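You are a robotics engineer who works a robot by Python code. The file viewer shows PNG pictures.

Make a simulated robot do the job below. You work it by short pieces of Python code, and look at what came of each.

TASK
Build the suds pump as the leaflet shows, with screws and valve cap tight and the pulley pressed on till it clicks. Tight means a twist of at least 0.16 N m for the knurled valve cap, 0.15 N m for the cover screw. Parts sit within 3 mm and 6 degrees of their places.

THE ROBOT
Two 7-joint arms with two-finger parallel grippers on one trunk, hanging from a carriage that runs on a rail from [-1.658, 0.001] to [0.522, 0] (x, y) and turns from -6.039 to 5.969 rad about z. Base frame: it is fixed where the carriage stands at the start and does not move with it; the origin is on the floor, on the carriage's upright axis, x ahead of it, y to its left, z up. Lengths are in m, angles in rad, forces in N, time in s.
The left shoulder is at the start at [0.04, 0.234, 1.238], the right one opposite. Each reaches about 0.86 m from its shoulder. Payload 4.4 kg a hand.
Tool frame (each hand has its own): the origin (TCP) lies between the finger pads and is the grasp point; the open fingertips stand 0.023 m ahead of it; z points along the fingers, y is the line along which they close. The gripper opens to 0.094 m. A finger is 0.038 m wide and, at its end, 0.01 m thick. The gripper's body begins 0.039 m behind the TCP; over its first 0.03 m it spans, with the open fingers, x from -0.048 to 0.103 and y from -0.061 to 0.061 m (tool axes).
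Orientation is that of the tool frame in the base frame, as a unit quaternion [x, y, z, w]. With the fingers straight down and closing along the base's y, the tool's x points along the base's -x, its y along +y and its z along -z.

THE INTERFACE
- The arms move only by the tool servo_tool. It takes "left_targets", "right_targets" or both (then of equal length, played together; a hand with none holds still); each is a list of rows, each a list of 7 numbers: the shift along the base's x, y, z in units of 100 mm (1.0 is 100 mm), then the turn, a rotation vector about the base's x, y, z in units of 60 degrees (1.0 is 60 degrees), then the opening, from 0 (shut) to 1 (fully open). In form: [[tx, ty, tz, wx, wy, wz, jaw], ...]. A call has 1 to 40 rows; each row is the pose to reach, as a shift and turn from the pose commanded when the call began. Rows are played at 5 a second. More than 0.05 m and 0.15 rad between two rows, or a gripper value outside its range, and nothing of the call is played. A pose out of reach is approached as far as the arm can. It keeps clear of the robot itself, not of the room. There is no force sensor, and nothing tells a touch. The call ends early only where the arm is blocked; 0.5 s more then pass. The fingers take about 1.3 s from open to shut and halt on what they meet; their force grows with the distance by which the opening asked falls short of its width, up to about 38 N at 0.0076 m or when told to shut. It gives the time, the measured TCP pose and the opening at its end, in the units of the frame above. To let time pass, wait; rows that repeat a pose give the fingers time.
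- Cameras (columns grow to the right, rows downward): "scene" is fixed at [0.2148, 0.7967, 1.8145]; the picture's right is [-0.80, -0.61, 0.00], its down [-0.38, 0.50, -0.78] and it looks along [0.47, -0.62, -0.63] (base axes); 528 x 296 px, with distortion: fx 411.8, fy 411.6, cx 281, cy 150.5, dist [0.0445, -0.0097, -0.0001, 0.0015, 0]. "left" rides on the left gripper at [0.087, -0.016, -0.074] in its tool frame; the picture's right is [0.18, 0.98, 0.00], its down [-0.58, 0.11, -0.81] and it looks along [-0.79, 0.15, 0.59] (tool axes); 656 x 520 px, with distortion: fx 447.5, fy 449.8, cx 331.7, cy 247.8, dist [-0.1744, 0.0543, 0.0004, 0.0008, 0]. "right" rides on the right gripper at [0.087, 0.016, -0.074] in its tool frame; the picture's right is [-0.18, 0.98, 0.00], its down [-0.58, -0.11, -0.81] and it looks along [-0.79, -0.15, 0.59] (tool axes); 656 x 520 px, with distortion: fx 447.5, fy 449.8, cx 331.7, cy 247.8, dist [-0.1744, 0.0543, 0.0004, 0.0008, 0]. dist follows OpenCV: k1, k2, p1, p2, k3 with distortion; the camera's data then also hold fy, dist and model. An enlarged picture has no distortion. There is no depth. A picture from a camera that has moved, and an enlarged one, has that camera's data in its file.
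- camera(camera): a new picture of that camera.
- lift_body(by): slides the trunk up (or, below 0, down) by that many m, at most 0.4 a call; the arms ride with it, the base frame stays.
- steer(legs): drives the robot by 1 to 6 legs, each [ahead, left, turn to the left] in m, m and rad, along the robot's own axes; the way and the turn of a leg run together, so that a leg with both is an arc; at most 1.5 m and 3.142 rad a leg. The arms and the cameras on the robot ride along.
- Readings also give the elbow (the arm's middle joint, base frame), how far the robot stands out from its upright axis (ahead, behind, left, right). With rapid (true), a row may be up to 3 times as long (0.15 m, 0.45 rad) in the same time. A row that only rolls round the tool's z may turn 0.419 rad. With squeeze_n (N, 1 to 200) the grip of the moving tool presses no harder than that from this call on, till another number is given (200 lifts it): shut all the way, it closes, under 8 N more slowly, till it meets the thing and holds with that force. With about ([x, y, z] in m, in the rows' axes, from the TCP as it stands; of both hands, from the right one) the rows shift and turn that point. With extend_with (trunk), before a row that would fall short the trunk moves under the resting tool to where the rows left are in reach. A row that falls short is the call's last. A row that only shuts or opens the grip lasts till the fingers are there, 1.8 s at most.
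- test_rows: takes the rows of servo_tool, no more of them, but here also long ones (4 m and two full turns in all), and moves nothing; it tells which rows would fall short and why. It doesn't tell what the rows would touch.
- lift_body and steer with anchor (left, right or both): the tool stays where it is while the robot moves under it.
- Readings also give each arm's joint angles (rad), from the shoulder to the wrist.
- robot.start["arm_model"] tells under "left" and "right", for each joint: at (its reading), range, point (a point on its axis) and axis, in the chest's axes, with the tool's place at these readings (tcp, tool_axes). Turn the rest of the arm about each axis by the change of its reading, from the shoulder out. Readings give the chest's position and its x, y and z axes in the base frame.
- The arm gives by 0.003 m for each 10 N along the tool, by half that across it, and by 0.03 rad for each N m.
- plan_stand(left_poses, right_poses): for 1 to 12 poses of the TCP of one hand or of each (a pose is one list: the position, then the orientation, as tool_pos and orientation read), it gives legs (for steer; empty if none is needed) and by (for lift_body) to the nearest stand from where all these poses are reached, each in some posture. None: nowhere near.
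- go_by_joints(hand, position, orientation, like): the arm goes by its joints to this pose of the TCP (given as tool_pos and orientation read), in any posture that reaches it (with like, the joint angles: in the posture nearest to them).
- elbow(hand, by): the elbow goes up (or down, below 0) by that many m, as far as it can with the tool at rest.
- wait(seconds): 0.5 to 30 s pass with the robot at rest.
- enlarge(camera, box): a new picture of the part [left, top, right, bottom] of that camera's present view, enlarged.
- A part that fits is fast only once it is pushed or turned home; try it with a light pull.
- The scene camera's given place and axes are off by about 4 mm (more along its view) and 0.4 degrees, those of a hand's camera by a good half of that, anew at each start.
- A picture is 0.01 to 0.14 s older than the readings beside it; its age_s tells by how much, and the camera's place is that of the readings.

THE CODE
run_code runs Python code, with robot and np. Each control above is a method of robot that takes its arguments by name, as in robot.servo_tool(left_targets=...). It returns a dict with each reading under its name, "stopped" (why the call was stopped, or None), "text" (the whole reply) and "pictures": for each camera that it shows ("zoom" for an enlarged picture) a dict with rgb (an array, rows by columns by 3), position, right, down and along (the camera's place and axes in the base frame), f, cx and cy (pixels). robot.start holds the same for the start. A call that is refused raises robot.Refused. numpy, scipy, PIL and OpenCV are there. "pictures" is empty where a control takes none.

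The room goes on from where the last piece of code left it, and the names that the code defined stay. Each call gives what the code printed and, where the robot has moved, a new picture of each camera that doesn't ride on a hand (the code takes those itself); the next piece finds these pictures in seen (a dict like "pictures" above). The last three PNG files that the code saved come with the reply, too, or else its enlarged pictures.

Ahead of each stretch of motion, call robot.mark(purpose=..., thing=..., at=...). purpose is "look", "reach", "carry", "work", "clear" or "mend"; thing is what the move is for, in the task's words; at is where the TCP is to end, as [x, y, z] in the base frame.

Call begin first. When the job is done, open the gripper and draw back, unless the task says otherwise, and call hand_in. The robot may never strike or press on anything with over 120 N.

Request:
begin()

```text
The code runs in /workdir/runs/start0.
clock: 0.0
left_tool_pos: [0.5009, 0.1569, 1.1667]
left_orientation: [0.0, 1.0, 0.0, 0.0]
left_gripper_width: 0.094
left_joint angles: [1.379, 0.59, -1.049, 1.836, 1.518, -2.011, 1.194]
left_elbow: [0.3642, 0.4216, 1.1914]
right_tool_pos: [0.5356, -0.3167, 1.1653]
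right_orientation: [0.0, 1.0, 0.0, -0.001]
right_gripper_width: 0.0939
right_joint angles: [1.325, 0.853, -0.958, 1.698, 1.452, -2.011, 0.768]
right_elbow: [0.3043, -0.502, 1.1901]
trunk travel left (down, up): [-0.375, 0.395]
robot x, y, heading: [0.0016, -0.0011, 0.002]
stands out: [0.592, 0.094, 0.499, 0.583]
chest position: [0.0002, -0.0008, 1.238]
chest axes: [[1.0, 0.0, 0.0], [0.0, 1.0, 0.0], [0.0, 0.0, 1.0]]
at 0 s; pictures: scene
```

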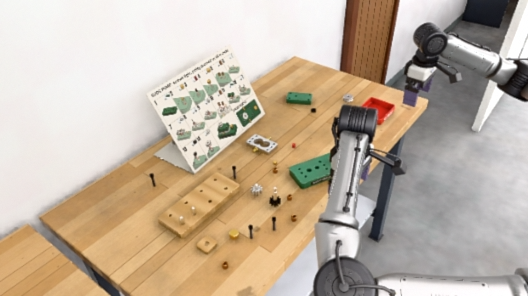

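```python
from PIL import Image
import json
def save(p,name): Image.fromarray(p['rgb']).save(name)
print({k:v for k,v in robot.start.items() if k not in('pictures','text')})
r=robot.enlarge(camera='scene',box=[140,40,275,180]); print(r['text']); save(r['pictures']['zoom'],'z1.png'); print(r['pictures']['zoom']['rgb'].shape)
r=robot.camera(camera='left'); save(r['pictures']['left'],'l.png'); print({k:v for k,v in r['pictures']['left'].items() if k!='rgb'})
r=robot.camera(camera='right'); save(r['pictures']['right'],'r.png')
```

```text
{'stopped': None, 'clock': 0.0, 'left_tool_pos': [0.5009, 0.1569, 1.1667], 'left_orientation': [0.0, 1.0, 0.0, 0.0], 'left_gripper_width': 0.094, 'left_joint angles': [1.379, 0.59, -1.049, 1.836, 1.518, -2.011, 1.194], 'left_elbow': [0.3642, 0.4216, 1.1914], 'right_tool_pos': [0.5356, -0.3167, 1.1653], 'right_orientation': [0.0, 1.0, 0.0, -0.001], 'right_gripper_width': 0.0939, 'right_joint angles': [1.325, 0.853, -0.958, 1.698, 1.452, -2.011, 0.768], 'right_elbow': [0.3043, -0.502, 1.1901], 'trunk travel left (down, up)': [-0.375, 0.395], 'robot x, y, heading': [0.0016, -0.0011, 0.002], 'stands out': [0.592, 0.094, 0.499, 0.583], 'chest position': [0.0002, -0.0008, 1.238], 'chest axes': [[1.0, 0.0, 0.0], [0.0, 1.0, 0.0], [0.0, 0.0, 1.0]], 'arm_model': {'left': {'at': [1.37951, 0.5894, -1.04912, 1.83661, 1.51774, -2.0101, 1.19346], 'range': [[-1.15192, 2.96706], [-0.40143, 2.56563], [-2.56563, 2.56563], [0.03491, 2.51327], [-2.86234, 2.86234], [-2.00713, 2.00713], [-3.00197, 3.00197]], 'point': [[0.04, 0.1614, 0.0], [0.04, 0.2344, 0.0], [0.1317, 0.2968, -0.0177], [0.3634, 0.42, -0.0467], [0.4274, 0.3432, -0.0039], [0.5013, 0.157, 0.0902], [0.5013, 0.157, 0.0352]], 'axis': [[0.0, -1.0, 0.0], [0.1901, 0.0, 0.9818], [-0.8161, -0.5559, 0.158],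 [0.1072, -0.4143, -0.9038], [-0.3336, 0.8414, -0.4252], [-0.9296, -0.3686, 0.0], [0.0001, -0.0001, 1.0]], 'slides': [False, False, False, False, False, False, False], 'tcp': [0.5013, 0.157, -0.0718], 'tool_axes': [[-1.0, -0.0001, 0.0001], [-0.0001, 1.0, 0.0001], [-0.0001, 0.0001, -1.0]]}, 'right': {'at': [1.32558, 0.85382, -0.95836, 1.69873, 1.45229, -2.0101, 0.76829], 'range': [[-1.15192, 2.96706], [-0.40143, 2.56563], [-2.56563, 2.56563], [0.03491, 2.51327], [-2.86234, 2.86234], [-2.00713, 2.00713], [-3.00197, 3.00197]], 'point': [[0.04, -0.1614, 0.0], [0.04, -0.2343, 0.0], [0.1116, -0.319, -0.0179], [0.3018, -0.4998, -0.047], [0.3923, -0.4555, -0.006], [0.5363, -0.3161, 0.088], [0.5363, -0.3162, 0.033]], 'axis': [[0.0, -1.0, 0.0], [-0.2428, 0.0, -0.9701], [0.6375, -0.7537, -0.1596], [-0.2217, -0.3778, 0.899], [0.6505, 0.6295, 0.425], [0.6952, -0.7188, 0.0008], [0.0003, -0.0008, -1.0]], 'slides': [False, False, False, False, False, False, False], 'tcp': [0.5363, -0.3163, -0.074], 'tool_axes': [[-1.0, -0.0003, -0.0003], [-0.0003, 1.0, -0.0008], [0.0003, -0.0008, -1.0]]}}}
2.12 times; it has an f, cx and cy of its own
(296, 528, 3)
{'position': array([0.4136, 0.1406, 1.2394]), 'right': array([-1.841e-01,  9.829e-01,  4.000e-04]), 'down': array([0.5811, 0.1085, 0.8066]), 'along': array([ 0.7928,  0.1487, -0.5912]), 'f': 447.5, 'cx': 331.7, 'cy': 247.8, 'fy': 449.8, 'dist': array([-0.1744,  0.0543,  0.0004,  0.0008,  0.    ]), 'model': 'radial', 'age_s': 0.097}
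at 0 s; pictures: z1.png, l.png, r.png
```

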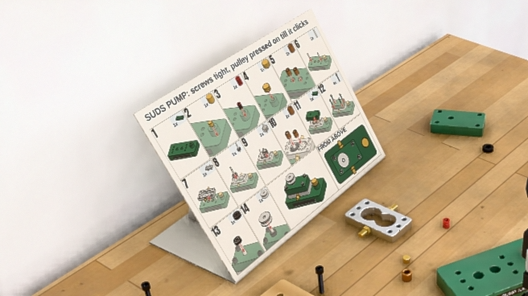

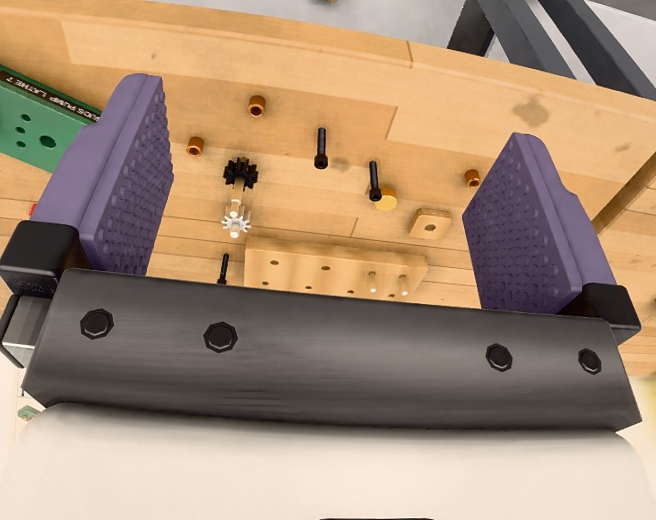

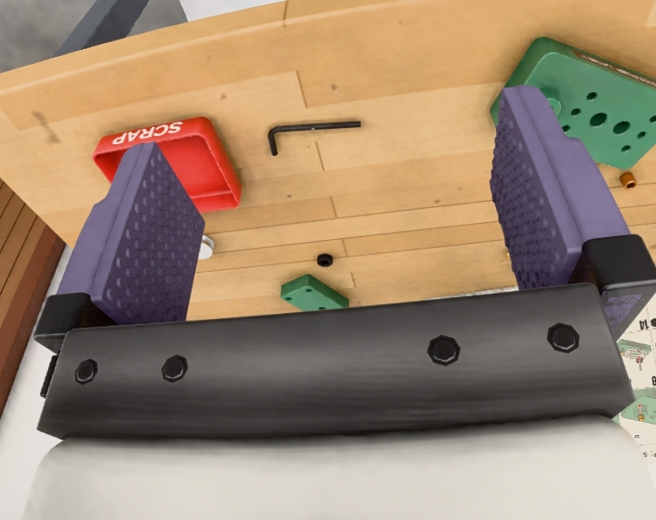

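```python
def zoom(cam,box,name=None):
    r=robot.enlarge(camera=cam,box=list(box)); p=r['pictures']['zoom']
    if name: save(p,name)
    return p
def mosaic(cam,x0,y0,nx,ny,w=88,h=49):
    rows=[]
    for j in range(ny):
        rows.append(np.hstack([zoom(cam,[x0+i*w,y0+j*h,x0+(i+1)*w,y0+(j+1)*h])['rgb'] for i in range(nx)]))
    return np.vstack(rows)
p=zoom('scene',[160,60,248,109]); print({k:v for k,v in p.items() if k!='rgb'},p['rgb'].shape)
m=mosaic('scene',140,40,2,3)
Image.fromarray(m).save('m.png'); print(m.shape)
```

```text
{'position': array([0.2148, 0.7967, 1.8145]), 'right': array([-0.7961, -0.6051,  0.    ]), 'down': array([-0.3815,  0.5019, -0.7762]), 'along': array([ 0.4697, -0.618 , -0.6305]), 'f': 2479.7, 'cx': 726.4, 'cy': 544.4, 'age_s': 0.07} (296, 528, 3)
(888, 1056, 3)
at 0 s; pictures: m.png
```

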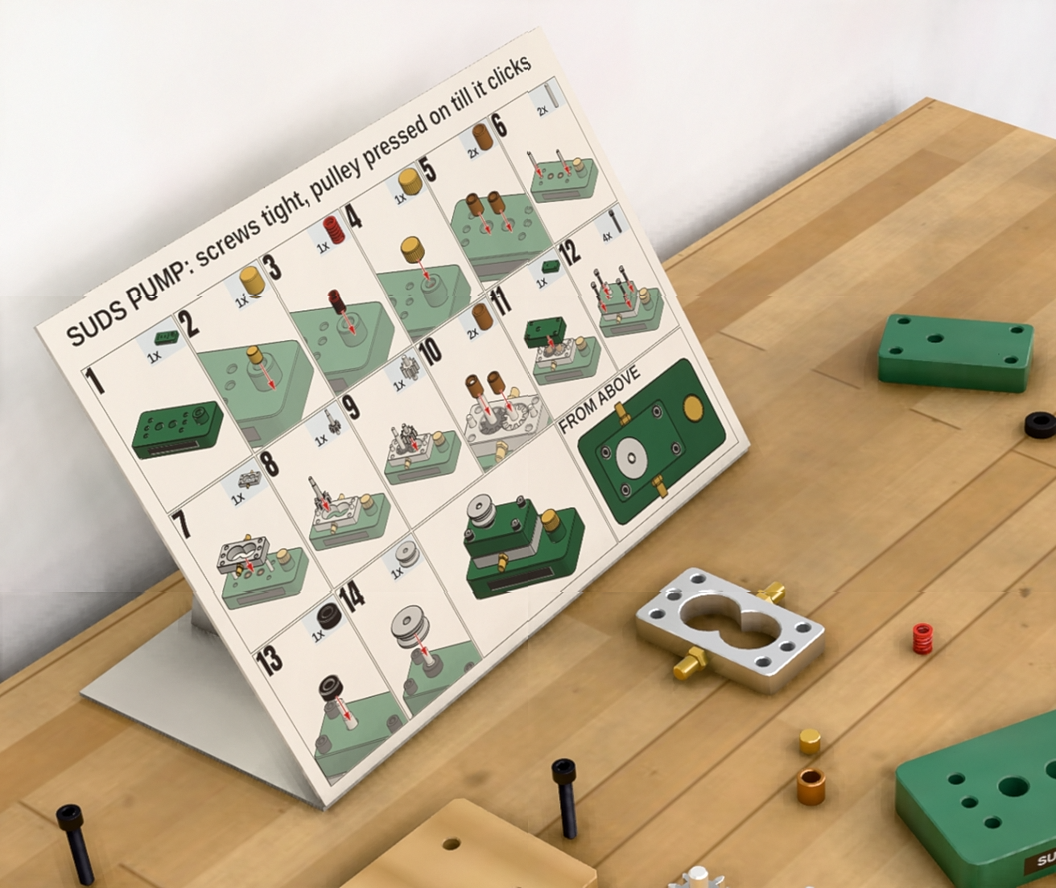

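```python
import cv2
def big(cam,x0,y0,nx,ny,w=88,h=49.33):
    # consistent undistorted mosaic
    ps=[]
    for j in range(ny):
        for i in range(nx):
            ps.append(zoom(cam,[x0+i*w*0.9,y0+j*h*0.9,x0+i*w*0.9+w,y0+j*h*0.9+h]))
    f=ps[0]['f']; 
    # canvas: use f0, with principal offset
    ext=[]
    for p in ps:
        H,W=p['rgb'].shape[:2]
        ext.append([(0-p['cx'])/p['f'],(0-p['cy'])/p['f'],(W-p['cx'])/p['f'],(H-p['cy'])/p['f']])
    ext=np.array(ext); a=ext[:,:2].min(0); b=ext[:,2:].max(0)
    W,H=((b-a)*f).astype(int); cx,cy=-a*f
    out=np.zeros((H,W,3),np.uint8)
    for p in ps:
        s=f/p['f']; M=np.array([[s,0,cx-s*p['cx']],[0,s,cy-s*p['cy']]])
        im=cv2.warpAffine(p['rgb'],M,(W,H),flags=cv2.INTER_CUBIC)
        mk=np.zeros(p['rgb'].shape[:2],np.uint8); mk[3:-3,3:-3]=255
        mk=cv2.warpAffine(mk,M,(W,H),flags=cv2.INTER_NEAREST)>0
        out[mk]=im[mk]
    q=dict(ps[0]); q.update(rgb=out,f=f,cx=cx,cy=cy); return q
L=big('scene',140,40,2,3)
save(L,'L.png'); print(L['rgb'].shape,L['f'],L['cx'],L['cy'])
T=big('scene',140,130,3,4); save(T,'T.png'); print(T['rgb'].shape,T['f'],T['cx'],T['cy'])
T2=big('scene',270,75,2,3); save(T2,'T2.png'); print(T2['rgb'].shape,T2['f'],T2['cx'],T2['cy'])
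```

```text
(830, 1004, 3) 2478.1 846.534746756134 664.0738736552617
Traceback (most recent call last):
  File "code3", line 27, in <module>
    T=big('scene',140,130,3,4); save(T,'T.png'); print(T['rgb'].shape,T['f'],T['cx'],T['cy'])
  File "code3", line 8, in big
    ps.append(zoom(cam,[x0+i*w*0.9,y0+j*h*0.9,x0+i*w*0.9+w,y0+j*h*0.9+h]))
              ~~~~^^^^^^^^^^^^^^^^^^^^^^^^^^^^^^^^^^^^^^^^^^^^^^^^^^^^^^^
  File "code2", line 3, in zoom
    r=robot.enlarge(camera=cam,box=list(box)); p=r['pictures']['zoom']
Refused: 312.521 is not a number from 0 to 296
at 0 s; pictures: L.png
```

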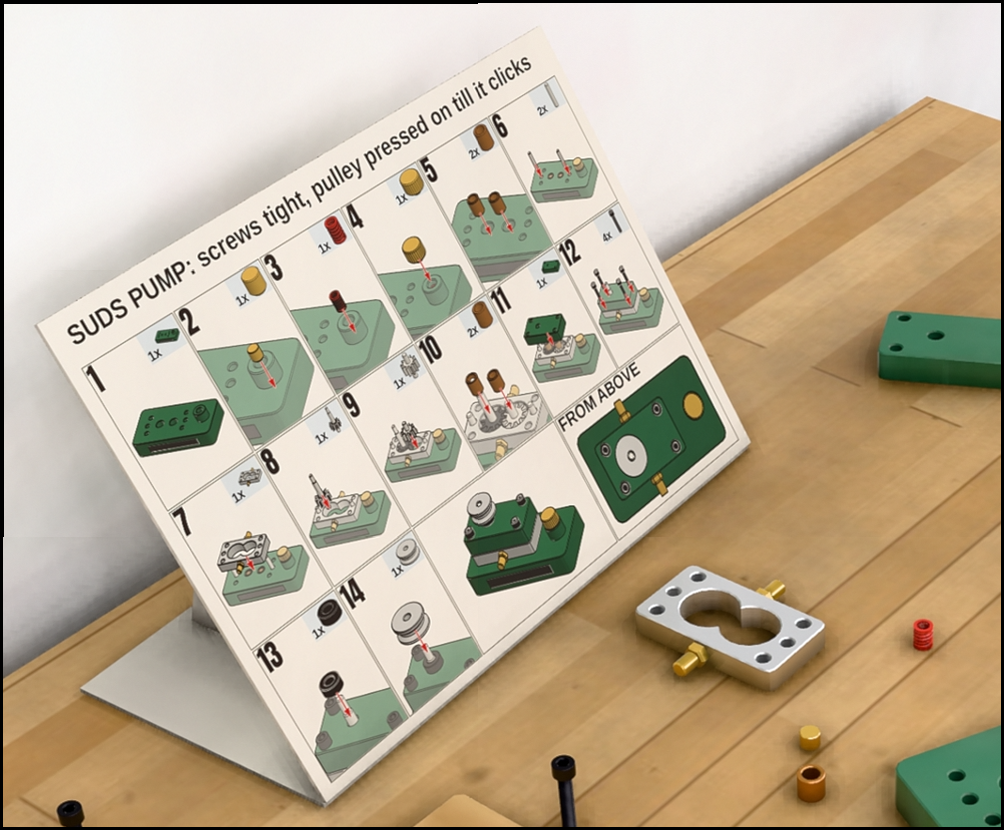

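```python
src=np.float32([[36,324],[539,27],[750,447],[327,803]]); dst=np.float32([[0,0],[1500,0],[1500,1100],[0,1100]])
Hm=cv2.getPerspectiveTransform(src,dst)
Image.fromarray(cv2.warpPerspective(L['rgb'],Hm,(1500,1100),flags=cv2.INTER_CUBIC)).save('Lr.png')
T=big('scene',140,140,3,3); save(T,'T.png'); print(T['rgb'].shape,T['f'],T['cx'],T['cy'])
T2=big('scene',270,75,2,3); save(T2,'T2.png'); print(T2['rgb'].shape,T2['f'],T2['cx'],T2['cy'])
```

```text
(827, 1476, 3) 2473.9 845.1 63.133175604626715
(829, 1000, 3) 2475.0 66.22943530457982 453.2
at 0 s; pictures: Lr.png, T.png, T2.png
```

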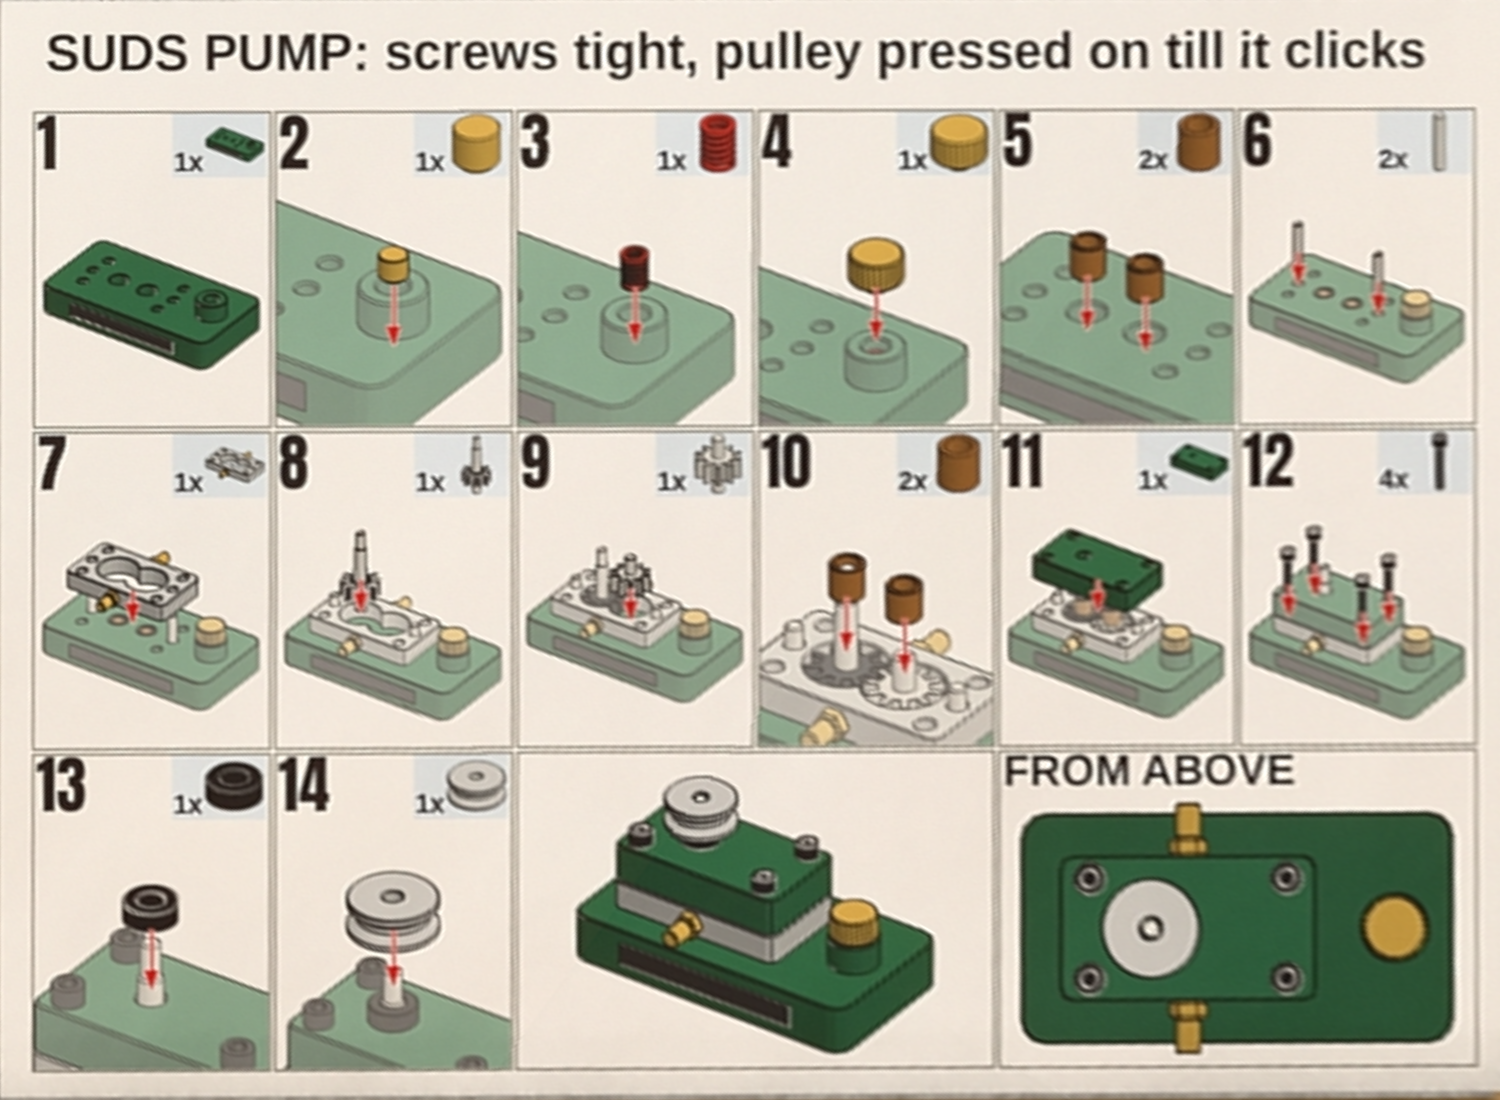

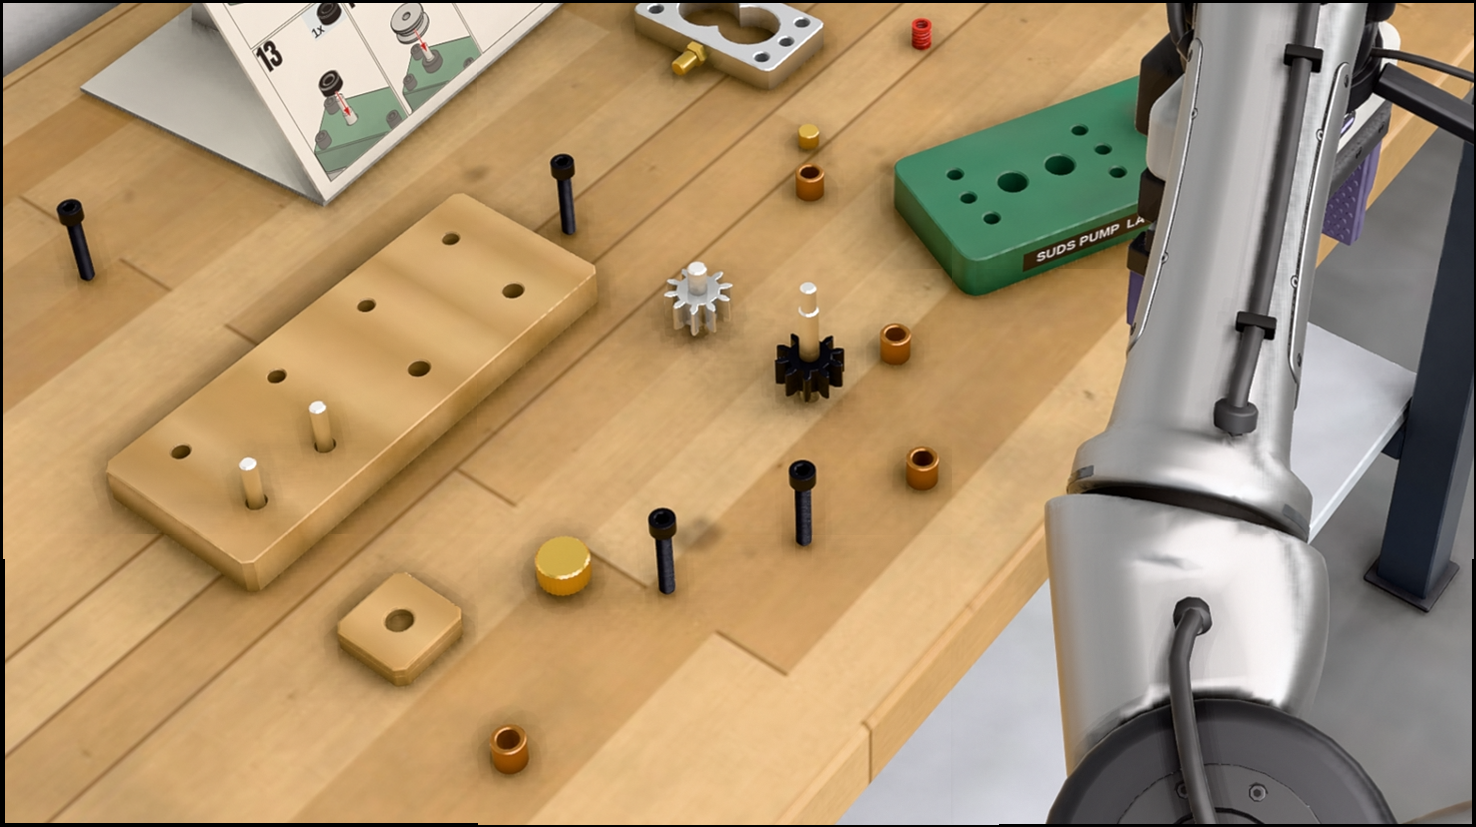

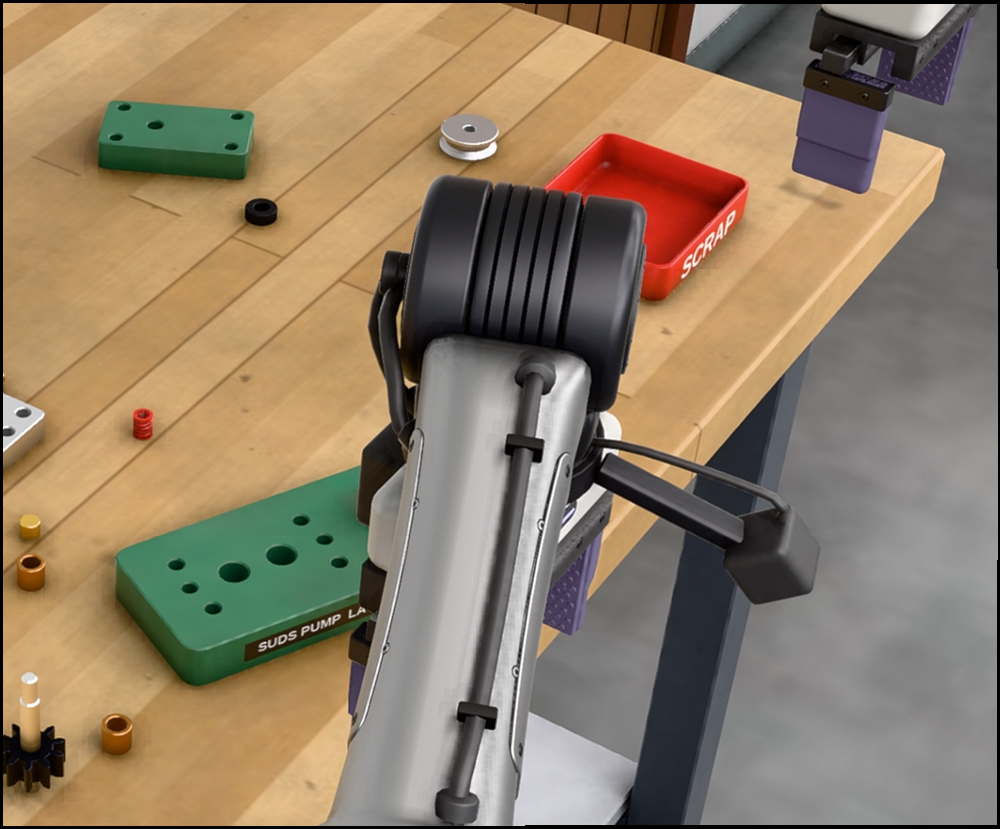

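```python
def ray(p,u,v):
    if 'dist' in p and p.get('dist') is not None:
        K=np.array([[p['f'],0,p['cx']],[0,p.get('fy',p['f']),p['cy']],[0,0,1]])
        x,y=cv2.undistortPointsIter(np.array([[[u,v]]],float),K,np.array(p['dist'],float),None,None,(3,100,1e-9))[0,0]
    else: x,y=(u-p['cx'])/p['f'],(v-p['cy'])/p['f']
    d=x*np.array(p['right'])+y*np.array(p['down'])+np.array(p['along']); return np.array(p['position'],float),d/np.linalg.norm(d)
def onz(p,u,v,z):
    o,d=ray(p,u,v); return o+d*(z-o[2])/d[2]
def proj(p,X):
    X=np.atleast_2d(X)-np.array(p['position']); c=np.stack([X@p['right'],X@p['down'],X@p['along']],1)
    x=c[:,:2]/c[:,2:]
    if 'dist' in p:
        k1,k2,p1,p2,k3=p['dist']; r2=(x**2).sum(1); rad=1+k1*r2+k2*r2**2
        xd=x[:,0]*rad+2*p1*x[:,0]*x[:,1]+p2*(r2+2*x[:,0]**2); yd=x[:,1]*rad+p1*(r2+2*x[:,1]**2)+2*p2*x[:,0]*x[:,1]
        return np.stack([p['f']*xd+p['cx'],p['fy']*yd+p['cy']],1).squeeze()
    return (x*p['f']+[p['cx'],p['cy']]).squeeze()
def tri(*rays):
    A=np.zeros((3,3));b=np.zeros(3)
    for o,d in rays:
        M=np.eye(3)-np.outer(d,d);A+=M;b+=M@o
    X=np.linalg.solve(A,b)
    return X,[round(float(np.linalg.norm(np.cross(X-o,d)))*1000,2) for o,d in rays]
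np.set_printoptions(precision=4,suppress=True,linewidth=150)
def big2(cam,box,mag=6):
    W,H=(528,296) if cam=='scene' else (656,520)
    w,h=W/mag,H/mag
    x0,y0,x1,y1=box
    nx=max(1,int(np.ceil((x1-x0-w)/(0.8*w)))+1); ny=max(1,int(np.ceil((y1-y0-h)/(0.8*h)))+1)
    xs=np.linspace(x0,x1-w,nx) if nx>1 else [(x0+x1-w)/2]; ys=np.linspace(y0,y1-h,ny) if ny>1 else [(y0+y1-h)/2]
    ps=[]
    for y in ys:
        for x in xs:
            x=float(np.clip(x,0,W-w-1e-3)); y=float(np.clip(y,0,H-h-1e-3))
            ps.append(zoom(cam,[x,y,x+w,y+h]))
    if len(ps)==1: return ps[0]
    f=float(np.median([p['f'] for p in ps]))
    ext=[]
    for p in ps:
        Hh,Ww=p['rgb'].shape[:2]
        ext.append([(0-p['cx'])/p['f'],(0-p['cy'])/p['f'],(Ww-p['cx'])/p['f'],(Hh-p['cy'])/p['f']])
    ext=np.array(ext); a=ext[:,:2].min(0); b=ext[:,2:].max(0)
    Wo,Ho=((b-a)*f).astype(int); cx,cy=-a*f
    out=np.zeros((Ho,Wo,3),np.uint8)
    for p in ps:
        s=f/p['f']; M=np.array([[s,0,cx-s*p['cx']],[0,s,cy-s*p['cy']]])
        im=cv2.warpAffine(p['rgb'],M,(Wo,Ho),flags=cv2.INTER_CUBIC)
        mk=np.zeros(p['rgb'].shape[:2],np.uint8); mk[3:-3,3:-3]=255
        mk=cv2.warpAffine(mk,M,(Wo,Ho),flags=cv2.INTER_NEAREST)>0
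        out[mk]=im[mk]
    q=dict(ps[0]); q.update(rgb=out,f=f,cx=cx,cy=cy); return q
LA=big2('left',[160,60,500,310],4); save(LA,'LA.png'); print(LA['rgb'].shape,{k:v for k,v in LA.items() if k!='rgb'})
RA=big2('right',[470,20,656,210],5); save(RA,'RA.png'); print(RA['rgb'].shape,{k:v for k,v in RA.items() if k!='rgb'})
RB=big2('right',[80,90,400,320],4); save(RB,'RB.png'); print(RB['rgb'].shape,{k:v for k,v in RB.items() if k!='rgb'})
```

```text
(1009, 1394, 3) {'position': array([0.4136, 0.1406, 1.2394]), 'right': array([-0.1841,  0.9829,  0.0004]), 'down': array([0.5811, 0.1085, 0.8066]), 'along': array([ 0.7928,  0.1487, -0.5912]), 'f': 1720.3, 'cx': np.float64(704.9560081957334), 'cy': np.float64(761.767168856213), 'age_s': 0.097}
(926, 935, 3) {'position': array([ 0.4497, -0.2997,  1.2378]), 'right': array([ 0.1846,  0.9829, -0.0005]), 'down': array([ 0.581 , -0.1087,  0.8067]), 'along': array([ 0.7927, -0.1491, -0.5911]), 'f': 1842.35, 'cx': np.float64(-579.6509353741495), 'cy': np.float64(1067.1222652277092), 'age_s': 0.099}
(962, 1313, 3) {'position': array([ 0.4497, -0.2997,  1.2378]), 'right': array([ 0.1846,  0.9829, -0.0005]), 'down': array([ 0.581 , -0.1087,  0.8067]), 'along': array([ 0.7927, -0.1491, -0.5911]), 'f': 1713.6, 'cx': np.float64(1044.9148171421389), 'cy': np.float64(659.6401658916677), 'age_s': 0.099}
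at 0 s; pictures: LA.png, RA.png, RB.png
```

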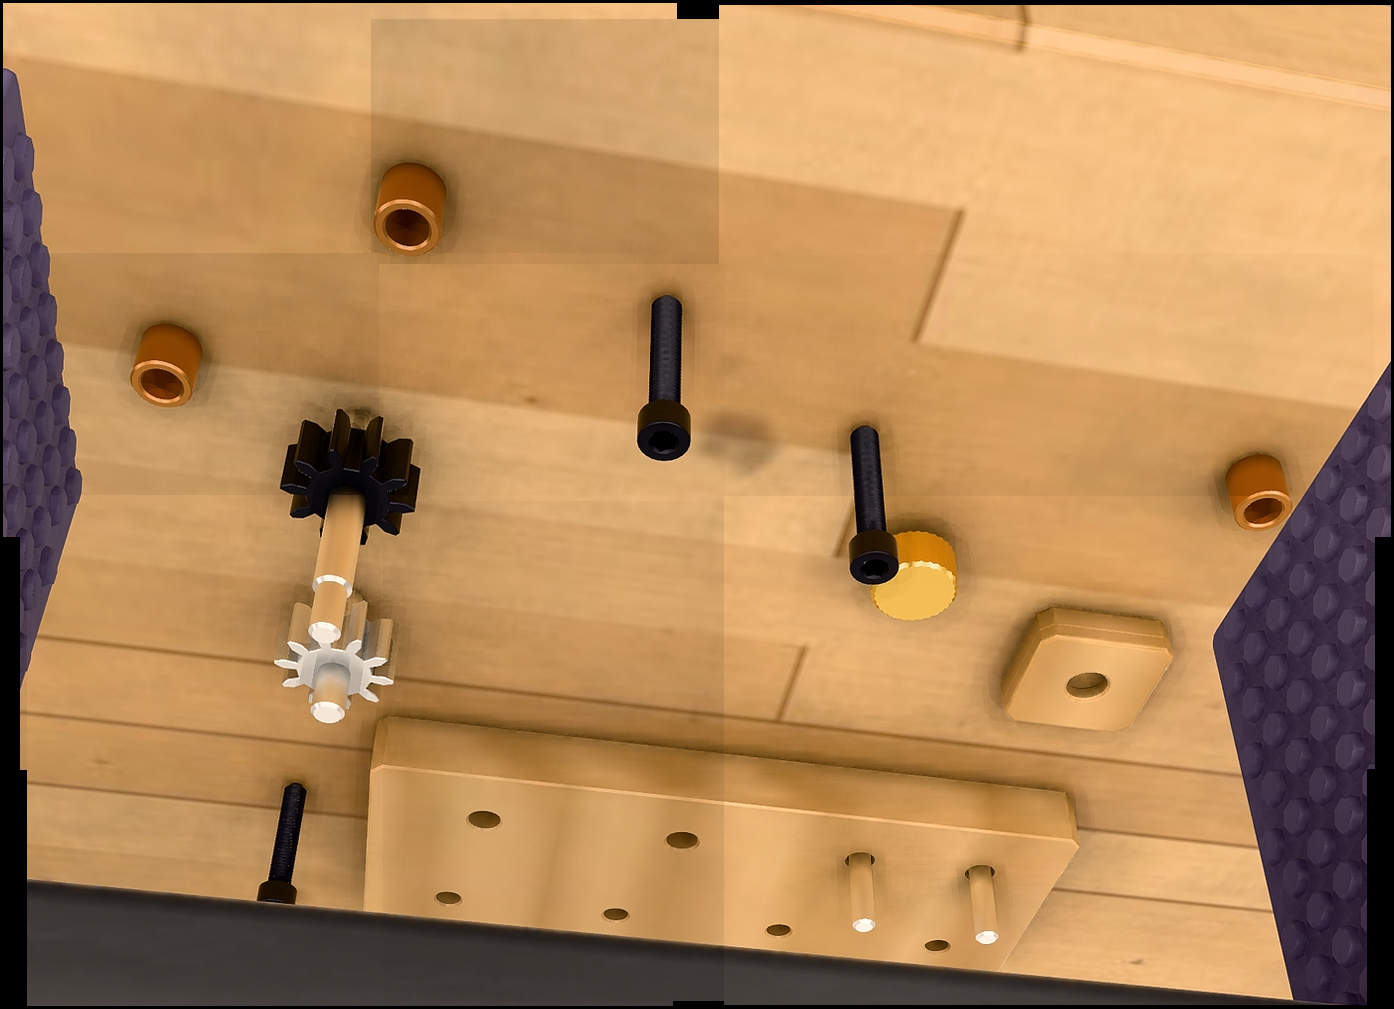

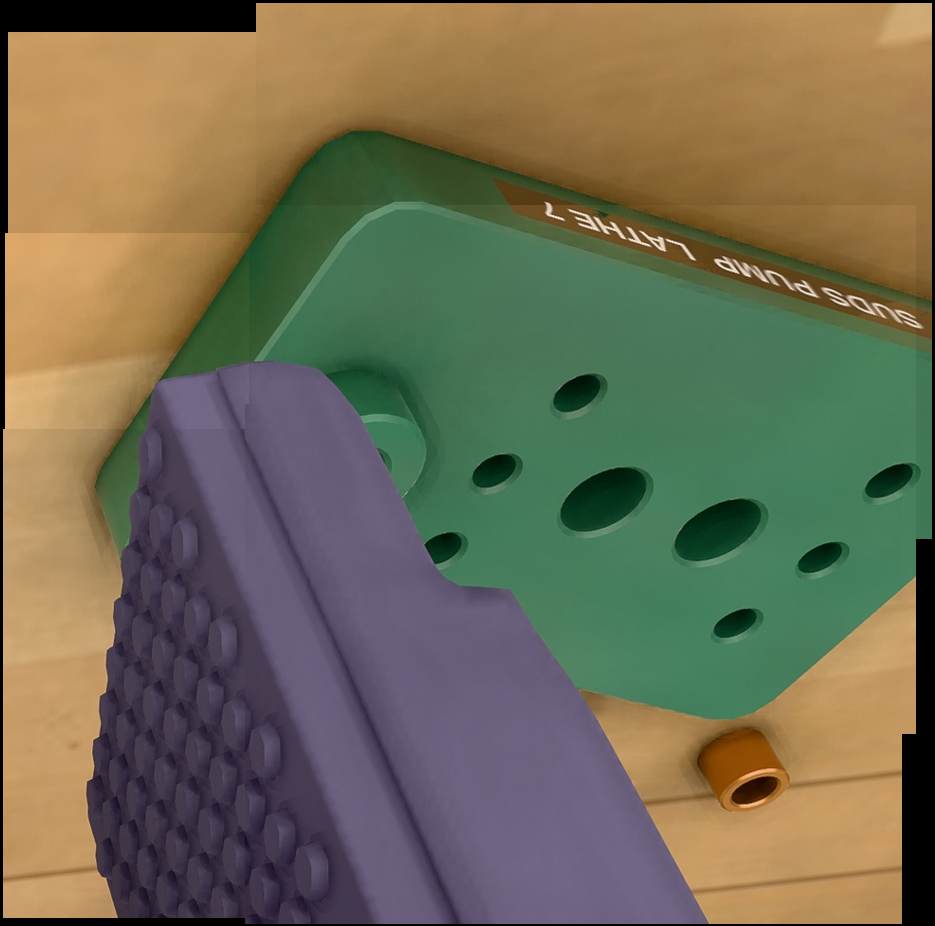

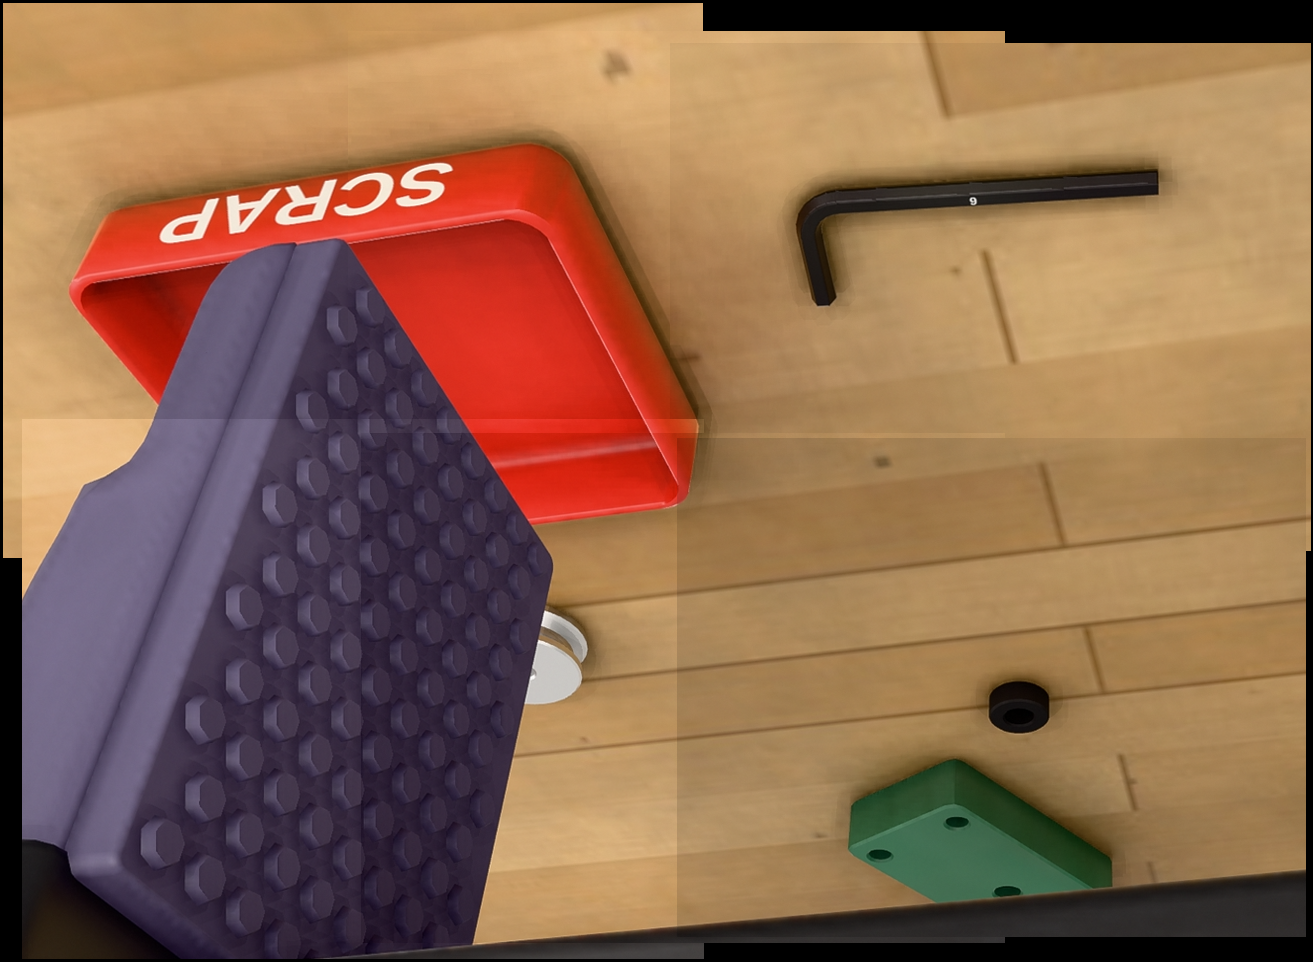

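```python
pairs={'bushA top':((922,456),(407,227)),'bushB top':((895,332),(162,383)),'bushC top':((509,735),(1262,509)),
'screw1 top':((802,469),(663,440)),'screw1 tip':((804,541),(667,303)),'screw2 top':((662,517),(873,567)),'screw2 tip':((667,589),(864,432)),
'cap top':((563,555),(914,590)),'shaft top':((808,288),(324,632)),'idler top':((696,268),(328,712)),'pin1':((318,407),(863,925)),'pin2':((248,463),(987,937)),
'blockhole':((399,620),(1087,684)),'hold1':((513,290),(484,819)),'hold2':((419,368),(682,840)),'screw3 tip':((569,231),(295,788)),'tablept':((718,633),(962,210)),'tablept2':((785,672),(917,342))}
for k,(a,b) in pairs.items():
    X,e=tri(ray(T,*a),ray(LA,*b)); print(k,X,e)
pr={'bushD':((810,171),(753,790)),'h1':((1013,181),(720,531)),'h2':((1059,164),(605,501)),'s1':((955,174),(737,624)),'p1':((968,197),(822,558)),'s2':((991,218),(891,482)),'s3':((1117,172),(579,395)),'p2':((1102,149),(496,471))}
for k,(a,b) in pr.items():
    X,e=tri(ray(T,*a),ray(RA,*b)); print(k,X,e)
pr={'seal':((261,207),(1019,715)),'cov1':((231,146),(957,822)),'cov2':((237,116),(879,854)),'cov3':((116,137),(1007,891)),'pulley':((469,129),(527,675))}
for k,(a,b) in pr.items():
    X,e=tri(ray(T2,*a),ray(RB,*b)); print(k,X,e)
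```

```text
bushA top [0.6823 0.117  0.8922] [2.63, 2.63]
bushB top [0.745  0.055  0.8904] [2.6, 2.6]
bushC top [0.7317 0.3605 0.8938] [1.95, 1.95]
screw1 top [0.7051 0.184  0.928 ] [2.0, 2.0]
screw1 tip [0.7042 0.1843 0.8773] [1.9, 1.9]
screw2 top [0.7388 0.2463 0.9285] [1.62, 1.62]
screw2 tip [0.7384 0.2467 0.8773] [1.67, 1.67]
cap top [0.7802 0.272  0.8959] [1.66, 1.66]
shaft top [0.7626 0.1059 0.9529] [1.49, 1.49]
idler top [0.8386 0.1037 0.9209] [1.37, 1.37]
pin1 [0.92   0.2924 0.9261] [0.23, 0.23]
pin2 [0.9194 0.3379 0.9265] [0.35, 0.35]
blockhole [0.8196 0.3425 0.8895] [0.96, 0.96]
hold1 [0.9219 0.156  0.8971] [0.92, 0.92]
hold2 [0.9206 0.2269 0.898 ] [0.69, 0.69]
screw3 tip [0.9464 0.0874 0.8752] [0.68, 0.68]
tablept [0.6881 0.2545 0.8689] [18.52, 18.52]
tablept2 [0.6734 0.2495 0.8919] [14.1, 14.1]
bushD [ 0.8586 -0.0186  0.8917] [1.05, 1.05]
h1 [ 0.7548 -0.0676  0.9053] [1.27, 1.27]
h2 [ 0.7422 -0.0947  0.9051] [1.55, 1.55]
s1 [ 0.7841 -0.0536  0.9047] [1.12, 1.12]
p1 [ 0.7673 -0.0423  0.9048] [1.26, 1.26]
s2 [ 0.7479 -0.0361  0.9048] [1.07, 1.07]
s3 [ 0.7131 -0.1085  0.9053] [1.41, 1.41]
p2 [ 0.73   -0.1198  0.905 ] [1.66, 1.66]
seal [ 0.9623 -0.4063  0.8821] [2.11, 2.11]
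cov1 [ 1.0113 -0.4407  0.8951] [1.92, 1.92]
cov2 [ 1.0314 -0.4777  0.8941] [1.8, 1.8]
cov3 [ 1.1104 -0.4407  0.869 ] [1.3, 1.3]
pulley [ 0.8949 -0.5681  0.8898] [1.89, 1.89]
at 0 s; pictures: none, as the robot has not moved
```

```python
from scipy.spatial.transform import Rotation as Ro
from scipy.optimize import least_squares
ZT=0.877
for k,(p,u,v,z) in {'screw4 tip':(T,86,277,ZT),'screw4 top':(T,69,207,0.928),'screw3 top':(T,562,162,0.928),'piston top':(T,808,132,ZT+.01),'spring top':(T,921,23,ZT+.018),
 'ring a':(L,698,577,ZT+.016),'ring b':(L,657,610,ZT+.016),'ring c':(L,763,658,ZT+.016),'ring d':(L,803,623,ZT+.016),'ring p1':(L,674,595,ZT+.016),'ring p2':(L,787,642,ZT+.016),
 'cov a':(T2,124,107,0.897),'cov b':(T2,116,137,0.897),'cov c':(T2,231,146,0.897),'cov d':(T2,237,116,0.897),'cov h':(T2,155,125,0.897),
 'leaf bl':(L,327,803,ZT),'leaf br':(L,750,447,ZT),'base c1':(T,895,165,0.905),'base c2':(T,968,265,0.905),'edge':(T,870,725,ZT),'corner':(T2,943,150,ZT)}.items():
    print(k,onz(p,u,v,z))
AM=robot.start['arm_model']
def fk(hand,q,full=False):
    m=AM[hand]; R=np.eye(3); t=np.zeros(3); pts=[];axs=[]
    for i in range(7):
        a=np.array(m['axis'][i]);a=a/np.linalg.norm(a);p=np.array(m['point'][i])
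        pts.append(R@p+t);axs.append(R@a)
        Ri=Ro.from_rotvec(a*(q[i]-m['at'][i])).as_matrix()
        t=R@(p-Ri@p)+t; R=R@Ri
    P=R@np.array(m['tcp'])+t; Rt=R@np.array(m['tool_axes']).T
    return (P,Rt,np.array(pts),np.array(axs)) if full else (P,Rt)
P,Rt,pts,axs=fk('left',AM['left']['at'],True)
print(np.linalg.norm(pts[3]-pts[1]),np.linalg.norm(pts[5]-pts[3]))
q=np.array(AM['left']['at']);
for e in [0.035,0.3,0.6,1,1.5,2,2.5]:
    q[3]=e; pts=fk('left',q,True)[2]; print(e,np.linalg.norm(pts[5]-pts[1]))
D=[0,1,0,0]
print(robot.plan_stand(left_poses=[[1.13,0.33,0.95]+D,[0.70,-0.16,0.94]+D,[0.68,0.117,0.90]+D,[0.92,0.34,0.94]+D],right_poses=[[1.05,-0.44,0.905]+D,[0.89,-0.57,0.905]+D,[0.70,-0.16,0.94]+D,[0.76,-0.06,1.05]+D])['text'])
```

```text
screw4 tip [1.13  0.274 0.877]
screw4 top [1.1297 0.2732 0.928 ]
screw3 top [0.9459 0.0882 0.928 ]
piston top [ 0.8847 -0.0495  0.887 ]
spring top [ 0.8866 -0.1627  0.895 ]
ring a [ 1.0257 -0.1189  0.893 ]
ring b [ 1.0242 -0.0784  0.893 ]
ring c [ 0.9441 -0.0812  0.893 ]
ring d [ 0.9459 -0.1219  0.893 ]
ring p1 [ 1.0257 -0.096   0.893 ]
ring p2 [ 0.9422 -0.1017  0.893 ]
cov a [ 1.1016 -0.4379  0.897 ]
cov b [ 1.0824 -0.4022  0.897 ]
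cov c [ 1.0119 -0.441   0.897 ]
cov d [ 1.0309 -0.4764  0.897 ]
cov h [ 1.07   -0.4316  0.897 ]
leaf bl [1.0705 0.1527 0.877 ]
leaf br [ 1.105  -0.2673  0.877 ]
base c1 [ 0.816  -0.0401  0.905 ]
base c2 [0.7378 0.0009 0.905 ]
edge [0.617  0.2488 0.877 ]
corner [ 0.6253 -0.7684  0.877 ]
0.37578692100710476 0.32699697246304893
0.035 0.7009625502745009
0.3 0.701512100586761
0.6 0.6873736083468496
1 0.6447431714964709
1.5 0.5558640457550336
2 0.43287373687120634
2.5 0.28399198388663727
legs: [[0.5185, -0.0002, 0.0]]
by: 0.1
at 0 s; pictures: scene
```

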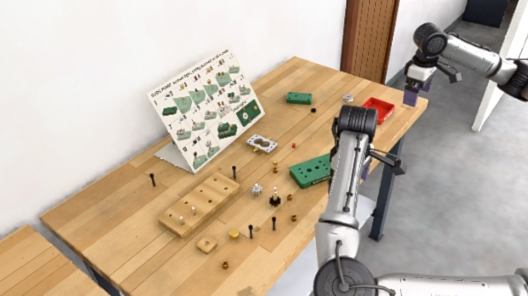

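```python
def Rdown(psi):  # psi in degrees: azimuth in which the hand camera looks
    return Ro.from_euler('z',psi,degrees=True).as_matrix()@np.diag([-1.,1,-1])
def quat(R): return [float(x) for x in Ro.from_matrix(R).as_quat()]
def ik(hand,P,R,chest,q0=None,w=0.01):
    m=AM[hand]; lo,hi=np.array(m['range']).T
    q0=np.array(m['at']) if q0 is None else np.array(q0); q0=np.clip(q0,lo+1e-3,hi-1e-3)
    def f(q):
        p,r=fk(hand,q); return np.r_[(p+chest-P)*10,Ro.from_matrix(r@R.T).as_rotvec(),w*((q-(lo+hi)/2)/(hi-lo)*2)**3]
    s=least_squares(f,q0,bounds=(lo,hi),max_nfev=60)
    return s.x,np.linalg.norm(s.fun[:6]),np.minimum(s.x-lo,hi-s.x)
poses={'left':[(1.13,0.274,0.945,0),(0.68,0.117,0.905,-26),(0.73,0.36,0.905,0),(0.92,0.34,0.94,0),(0.755,-0.068,1.05,-26),(0.713,-0.108,0.97,-26),(0.713,-0.156,0.95,-26)],
'right':[(1.056,-0.44,0.905,-60),(0.89,-0.57,0.905,0),(0.713,-0.156,0.95,-26),(0.755,-0.068,1.05,-26),(0.78,0.272,0.905,45),(0.985,-0.1,0.905,0)]}
for cx,cz in [(0.38,1.36),(0.45,1.34),(0.45,1.42),(0.52,1.34),(0.52,1.42)]:
    print(cx,cz)
    for h in poses:
        s=''
        for x,y,z,ps in poses[h]:
            q,e,mg=ik(h,np.array([x,y,z]),Rdown(ps),np.array([cx,0,cz]))
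            s+=f" [{'ok' if e<5e-3 else 'NO'} j{mg.argmin()+1}:{mg.min():.2f}]"
        print('  ',h,s)
r=robot.camera(camera='left'); print({k:v for k,v in r.items() if k not in('pictures',)})
```

```text
0.38 1.36
   left  [NO j4:0.14] [ok j4:0.43] [ok j4:0.56] [ok j6:0.75] [ok j2:0.53] [ok j2:0.42] [ok j2:0.30]
   right  [NO j4:0.15] [ok j6:0.77] [ok j4:0.37] [ok j4:0.40] [NO j2:0.00] [ok j2:0.63]
0.45 1.34
   left  [ok j4:0.63] [ok j4:0.24] [ok j4:0.34] [ok j6:0.74] [ok j4:0.47] [ok j2:0.38] [ok j2:0.28]
   right  [ok j6:0.75] [ok j6:0.89] [ok j4:0.16] [ok j4:0.19] [NO j2:0.00] [ok j6:0.70]
0.45 1.42
   left  [NO j4:0.15] [ok j4:0.46] [ok j4:0.56] [ok j6:0.80] [ok j2:0.51] [ok j2:0.42] [ok j2:0.30]
   right  [ok j4:0.38] [ok j6:0.97] [ok j4:0.36] [ok j4:0.31] [NO j2:0.00] [ok j2:0.71]
0.52 1.34
   left  [ok j6:0.70] [ok j4:0.13] [ok j4:0.21] [ok j4:0.56] [ok j4:0.33] [ok j2:0.32] [ok j2:0.23]
   right  [ok j6:0.70] [ok j4:0.96] [ok j4:0.02] [ok j4:0.02] [NO j2:0.00] [ok j6:0.68]
0.52 1.42
   left  [ok j6:0.79] [ok j4:0.36] [ok j4:0.44] [ok j4:0.74] [ok j4:0.45] [ok j2:0.39] [ok j2:0.29]
   right  [ok j6:0.86] [ok j6:1.09] [ok j4:0.24] [ok j4:0.16] [NO j2:0.00] [ok j6:0.74]
{'stopped': None, 'text': 'taken', 'taken': ''}
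at 0 s; pictures: none, as the robot has not moved
```

```python
S={}
def upd(r):
    for k in r:
        if k not in('pictures','text'): S[k]=r[k]
    return r
def brief(r):
    print('stopped',r.get('stopped'),'t',r.get('clock'))
    for h in('left','right'):
        if h+'_tool_pos' in r: print(h,r[h+'_tool_pos'],r[h+'_orientation'],r[h+'_gripper_width'],r[h+'_joint angles'],r[h+'_elbow'])
    print('chest',r.get('chest position'))
upd(robot.start)
robot.mark(purpose='reach',thing='valve piston',at=[0.885,-0.05,0.90])
r=upd(robot.lift_body(by=0.18,anchor='both')); brief(r)
r=upd(robot.steer(legs=[[0.49,0,0]])); print(r['text'])
for h in('left','right'):
    p=robot.camera(camera=h)['pictures'][h]; save(p,h+'.png'); print(p['position'],p['right'],p['down'],p['along'])
```

```text
stopped None t 3.3
left [0.5015, 0.1578, 1.1649] [0.0, 1.0, 0.0, 0.0] 0.094 [1.098, 0.632, -1.199, 1.834, 1.223, -1.738, 1.103] [0.3286, 0.4322, 1.2821]
right [0.5364, -0.3155, 1.1624] [0.0, 1.0, 0.0, -0.001] 0.0939 [1.031, 0.878, -1.061, 1.693, 1.246, -1.686, 0.709] [0.2695, -0.5053, 1.296]
chest [0.0, -0.0, 1.4181]
clock: 6.3
left_tool_pos: [0.9957, 0.1571, 1.1654]
left_orientation: [0.0, 1.0, 0.0, 0.0]
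left_gripper_width: 0.094
left_joint angles: [1.1, 0.632, -1.199, 1.836, 1.225, -1.74, 1.105]
left_elbow: [0.8218, 0.4281, 1.2824]
right_tool_pos: [1.0317, -0.317, 1.1632]
right_orientation: [0.001, 1.0, 0.0, -0.001]
right_gripper_width: 0.0939
right_joint angles: [1.033, 0.878, -1.059, 1.695, 1.246, -1.688, 0.71]
right_elbow: [0.7653, -0.5055, 1.2979]
trunk travel left (down, up): [-0.555, 0.215]
robot x, y, heading: [0.4947, 0.0001, 0.0]
stands out: [0.591, 0.094, 0.508, 0.587]
chest position: [0.4949, 0.0008, 1.4189]
chest axes: [[1.0, -0.0014, -0.0004], [0.0014, 1.0, 0.0], [0.0004, 0.0, 1.0]]
[0.9082 0.1403 1.2397] [-0.1832  0.9831  0.0009] [0.5822 0.1077 0.8059] [ 0.7921  0.1481 -0.5922]
[ 0.9444 -0.3003  1.2378] [ 0.1848  0.9827 -0.0014] [ 0.5821 -0.1083  0.8059] [ 0.7918 -0.1498 -0.5921]
at 6 s; pictures: scene, left.png, right.png
```

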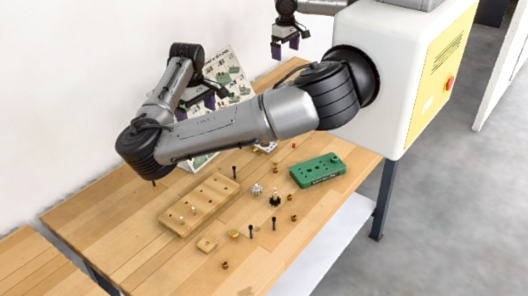

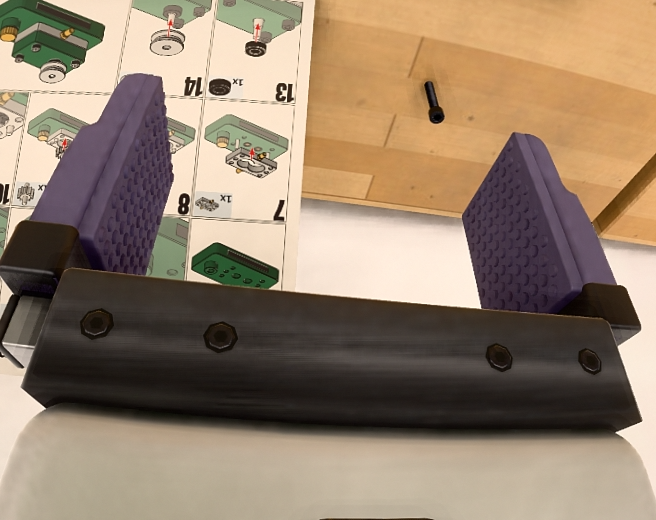

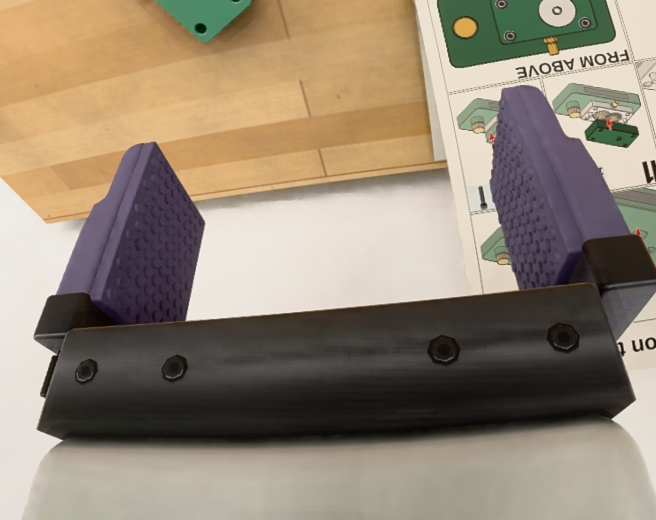

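```python
LB=big2('left',[0,0,330,300],3.5); Image.fromarray(LB['rgb'][::-1,::-1]).save('a.png')
RC=big2('right',[410,0,656,260],4); Image.fromarray(RC['rgb'][::-1,::-1]).save('b.png')
S1=big2('scene',[240,130,360,200],6); save(S1,'c.png'); print(S1['f'],S1['cx'],S1['cy'])
LS4=big2('left',[380,60,490,147],6); RCV=big2('right',[150,0,260,87],6)
```

```text
2473.25 246.16469505783385 123.03233438485805
at 6 s; pictures: a.png, b.png, c.png
```

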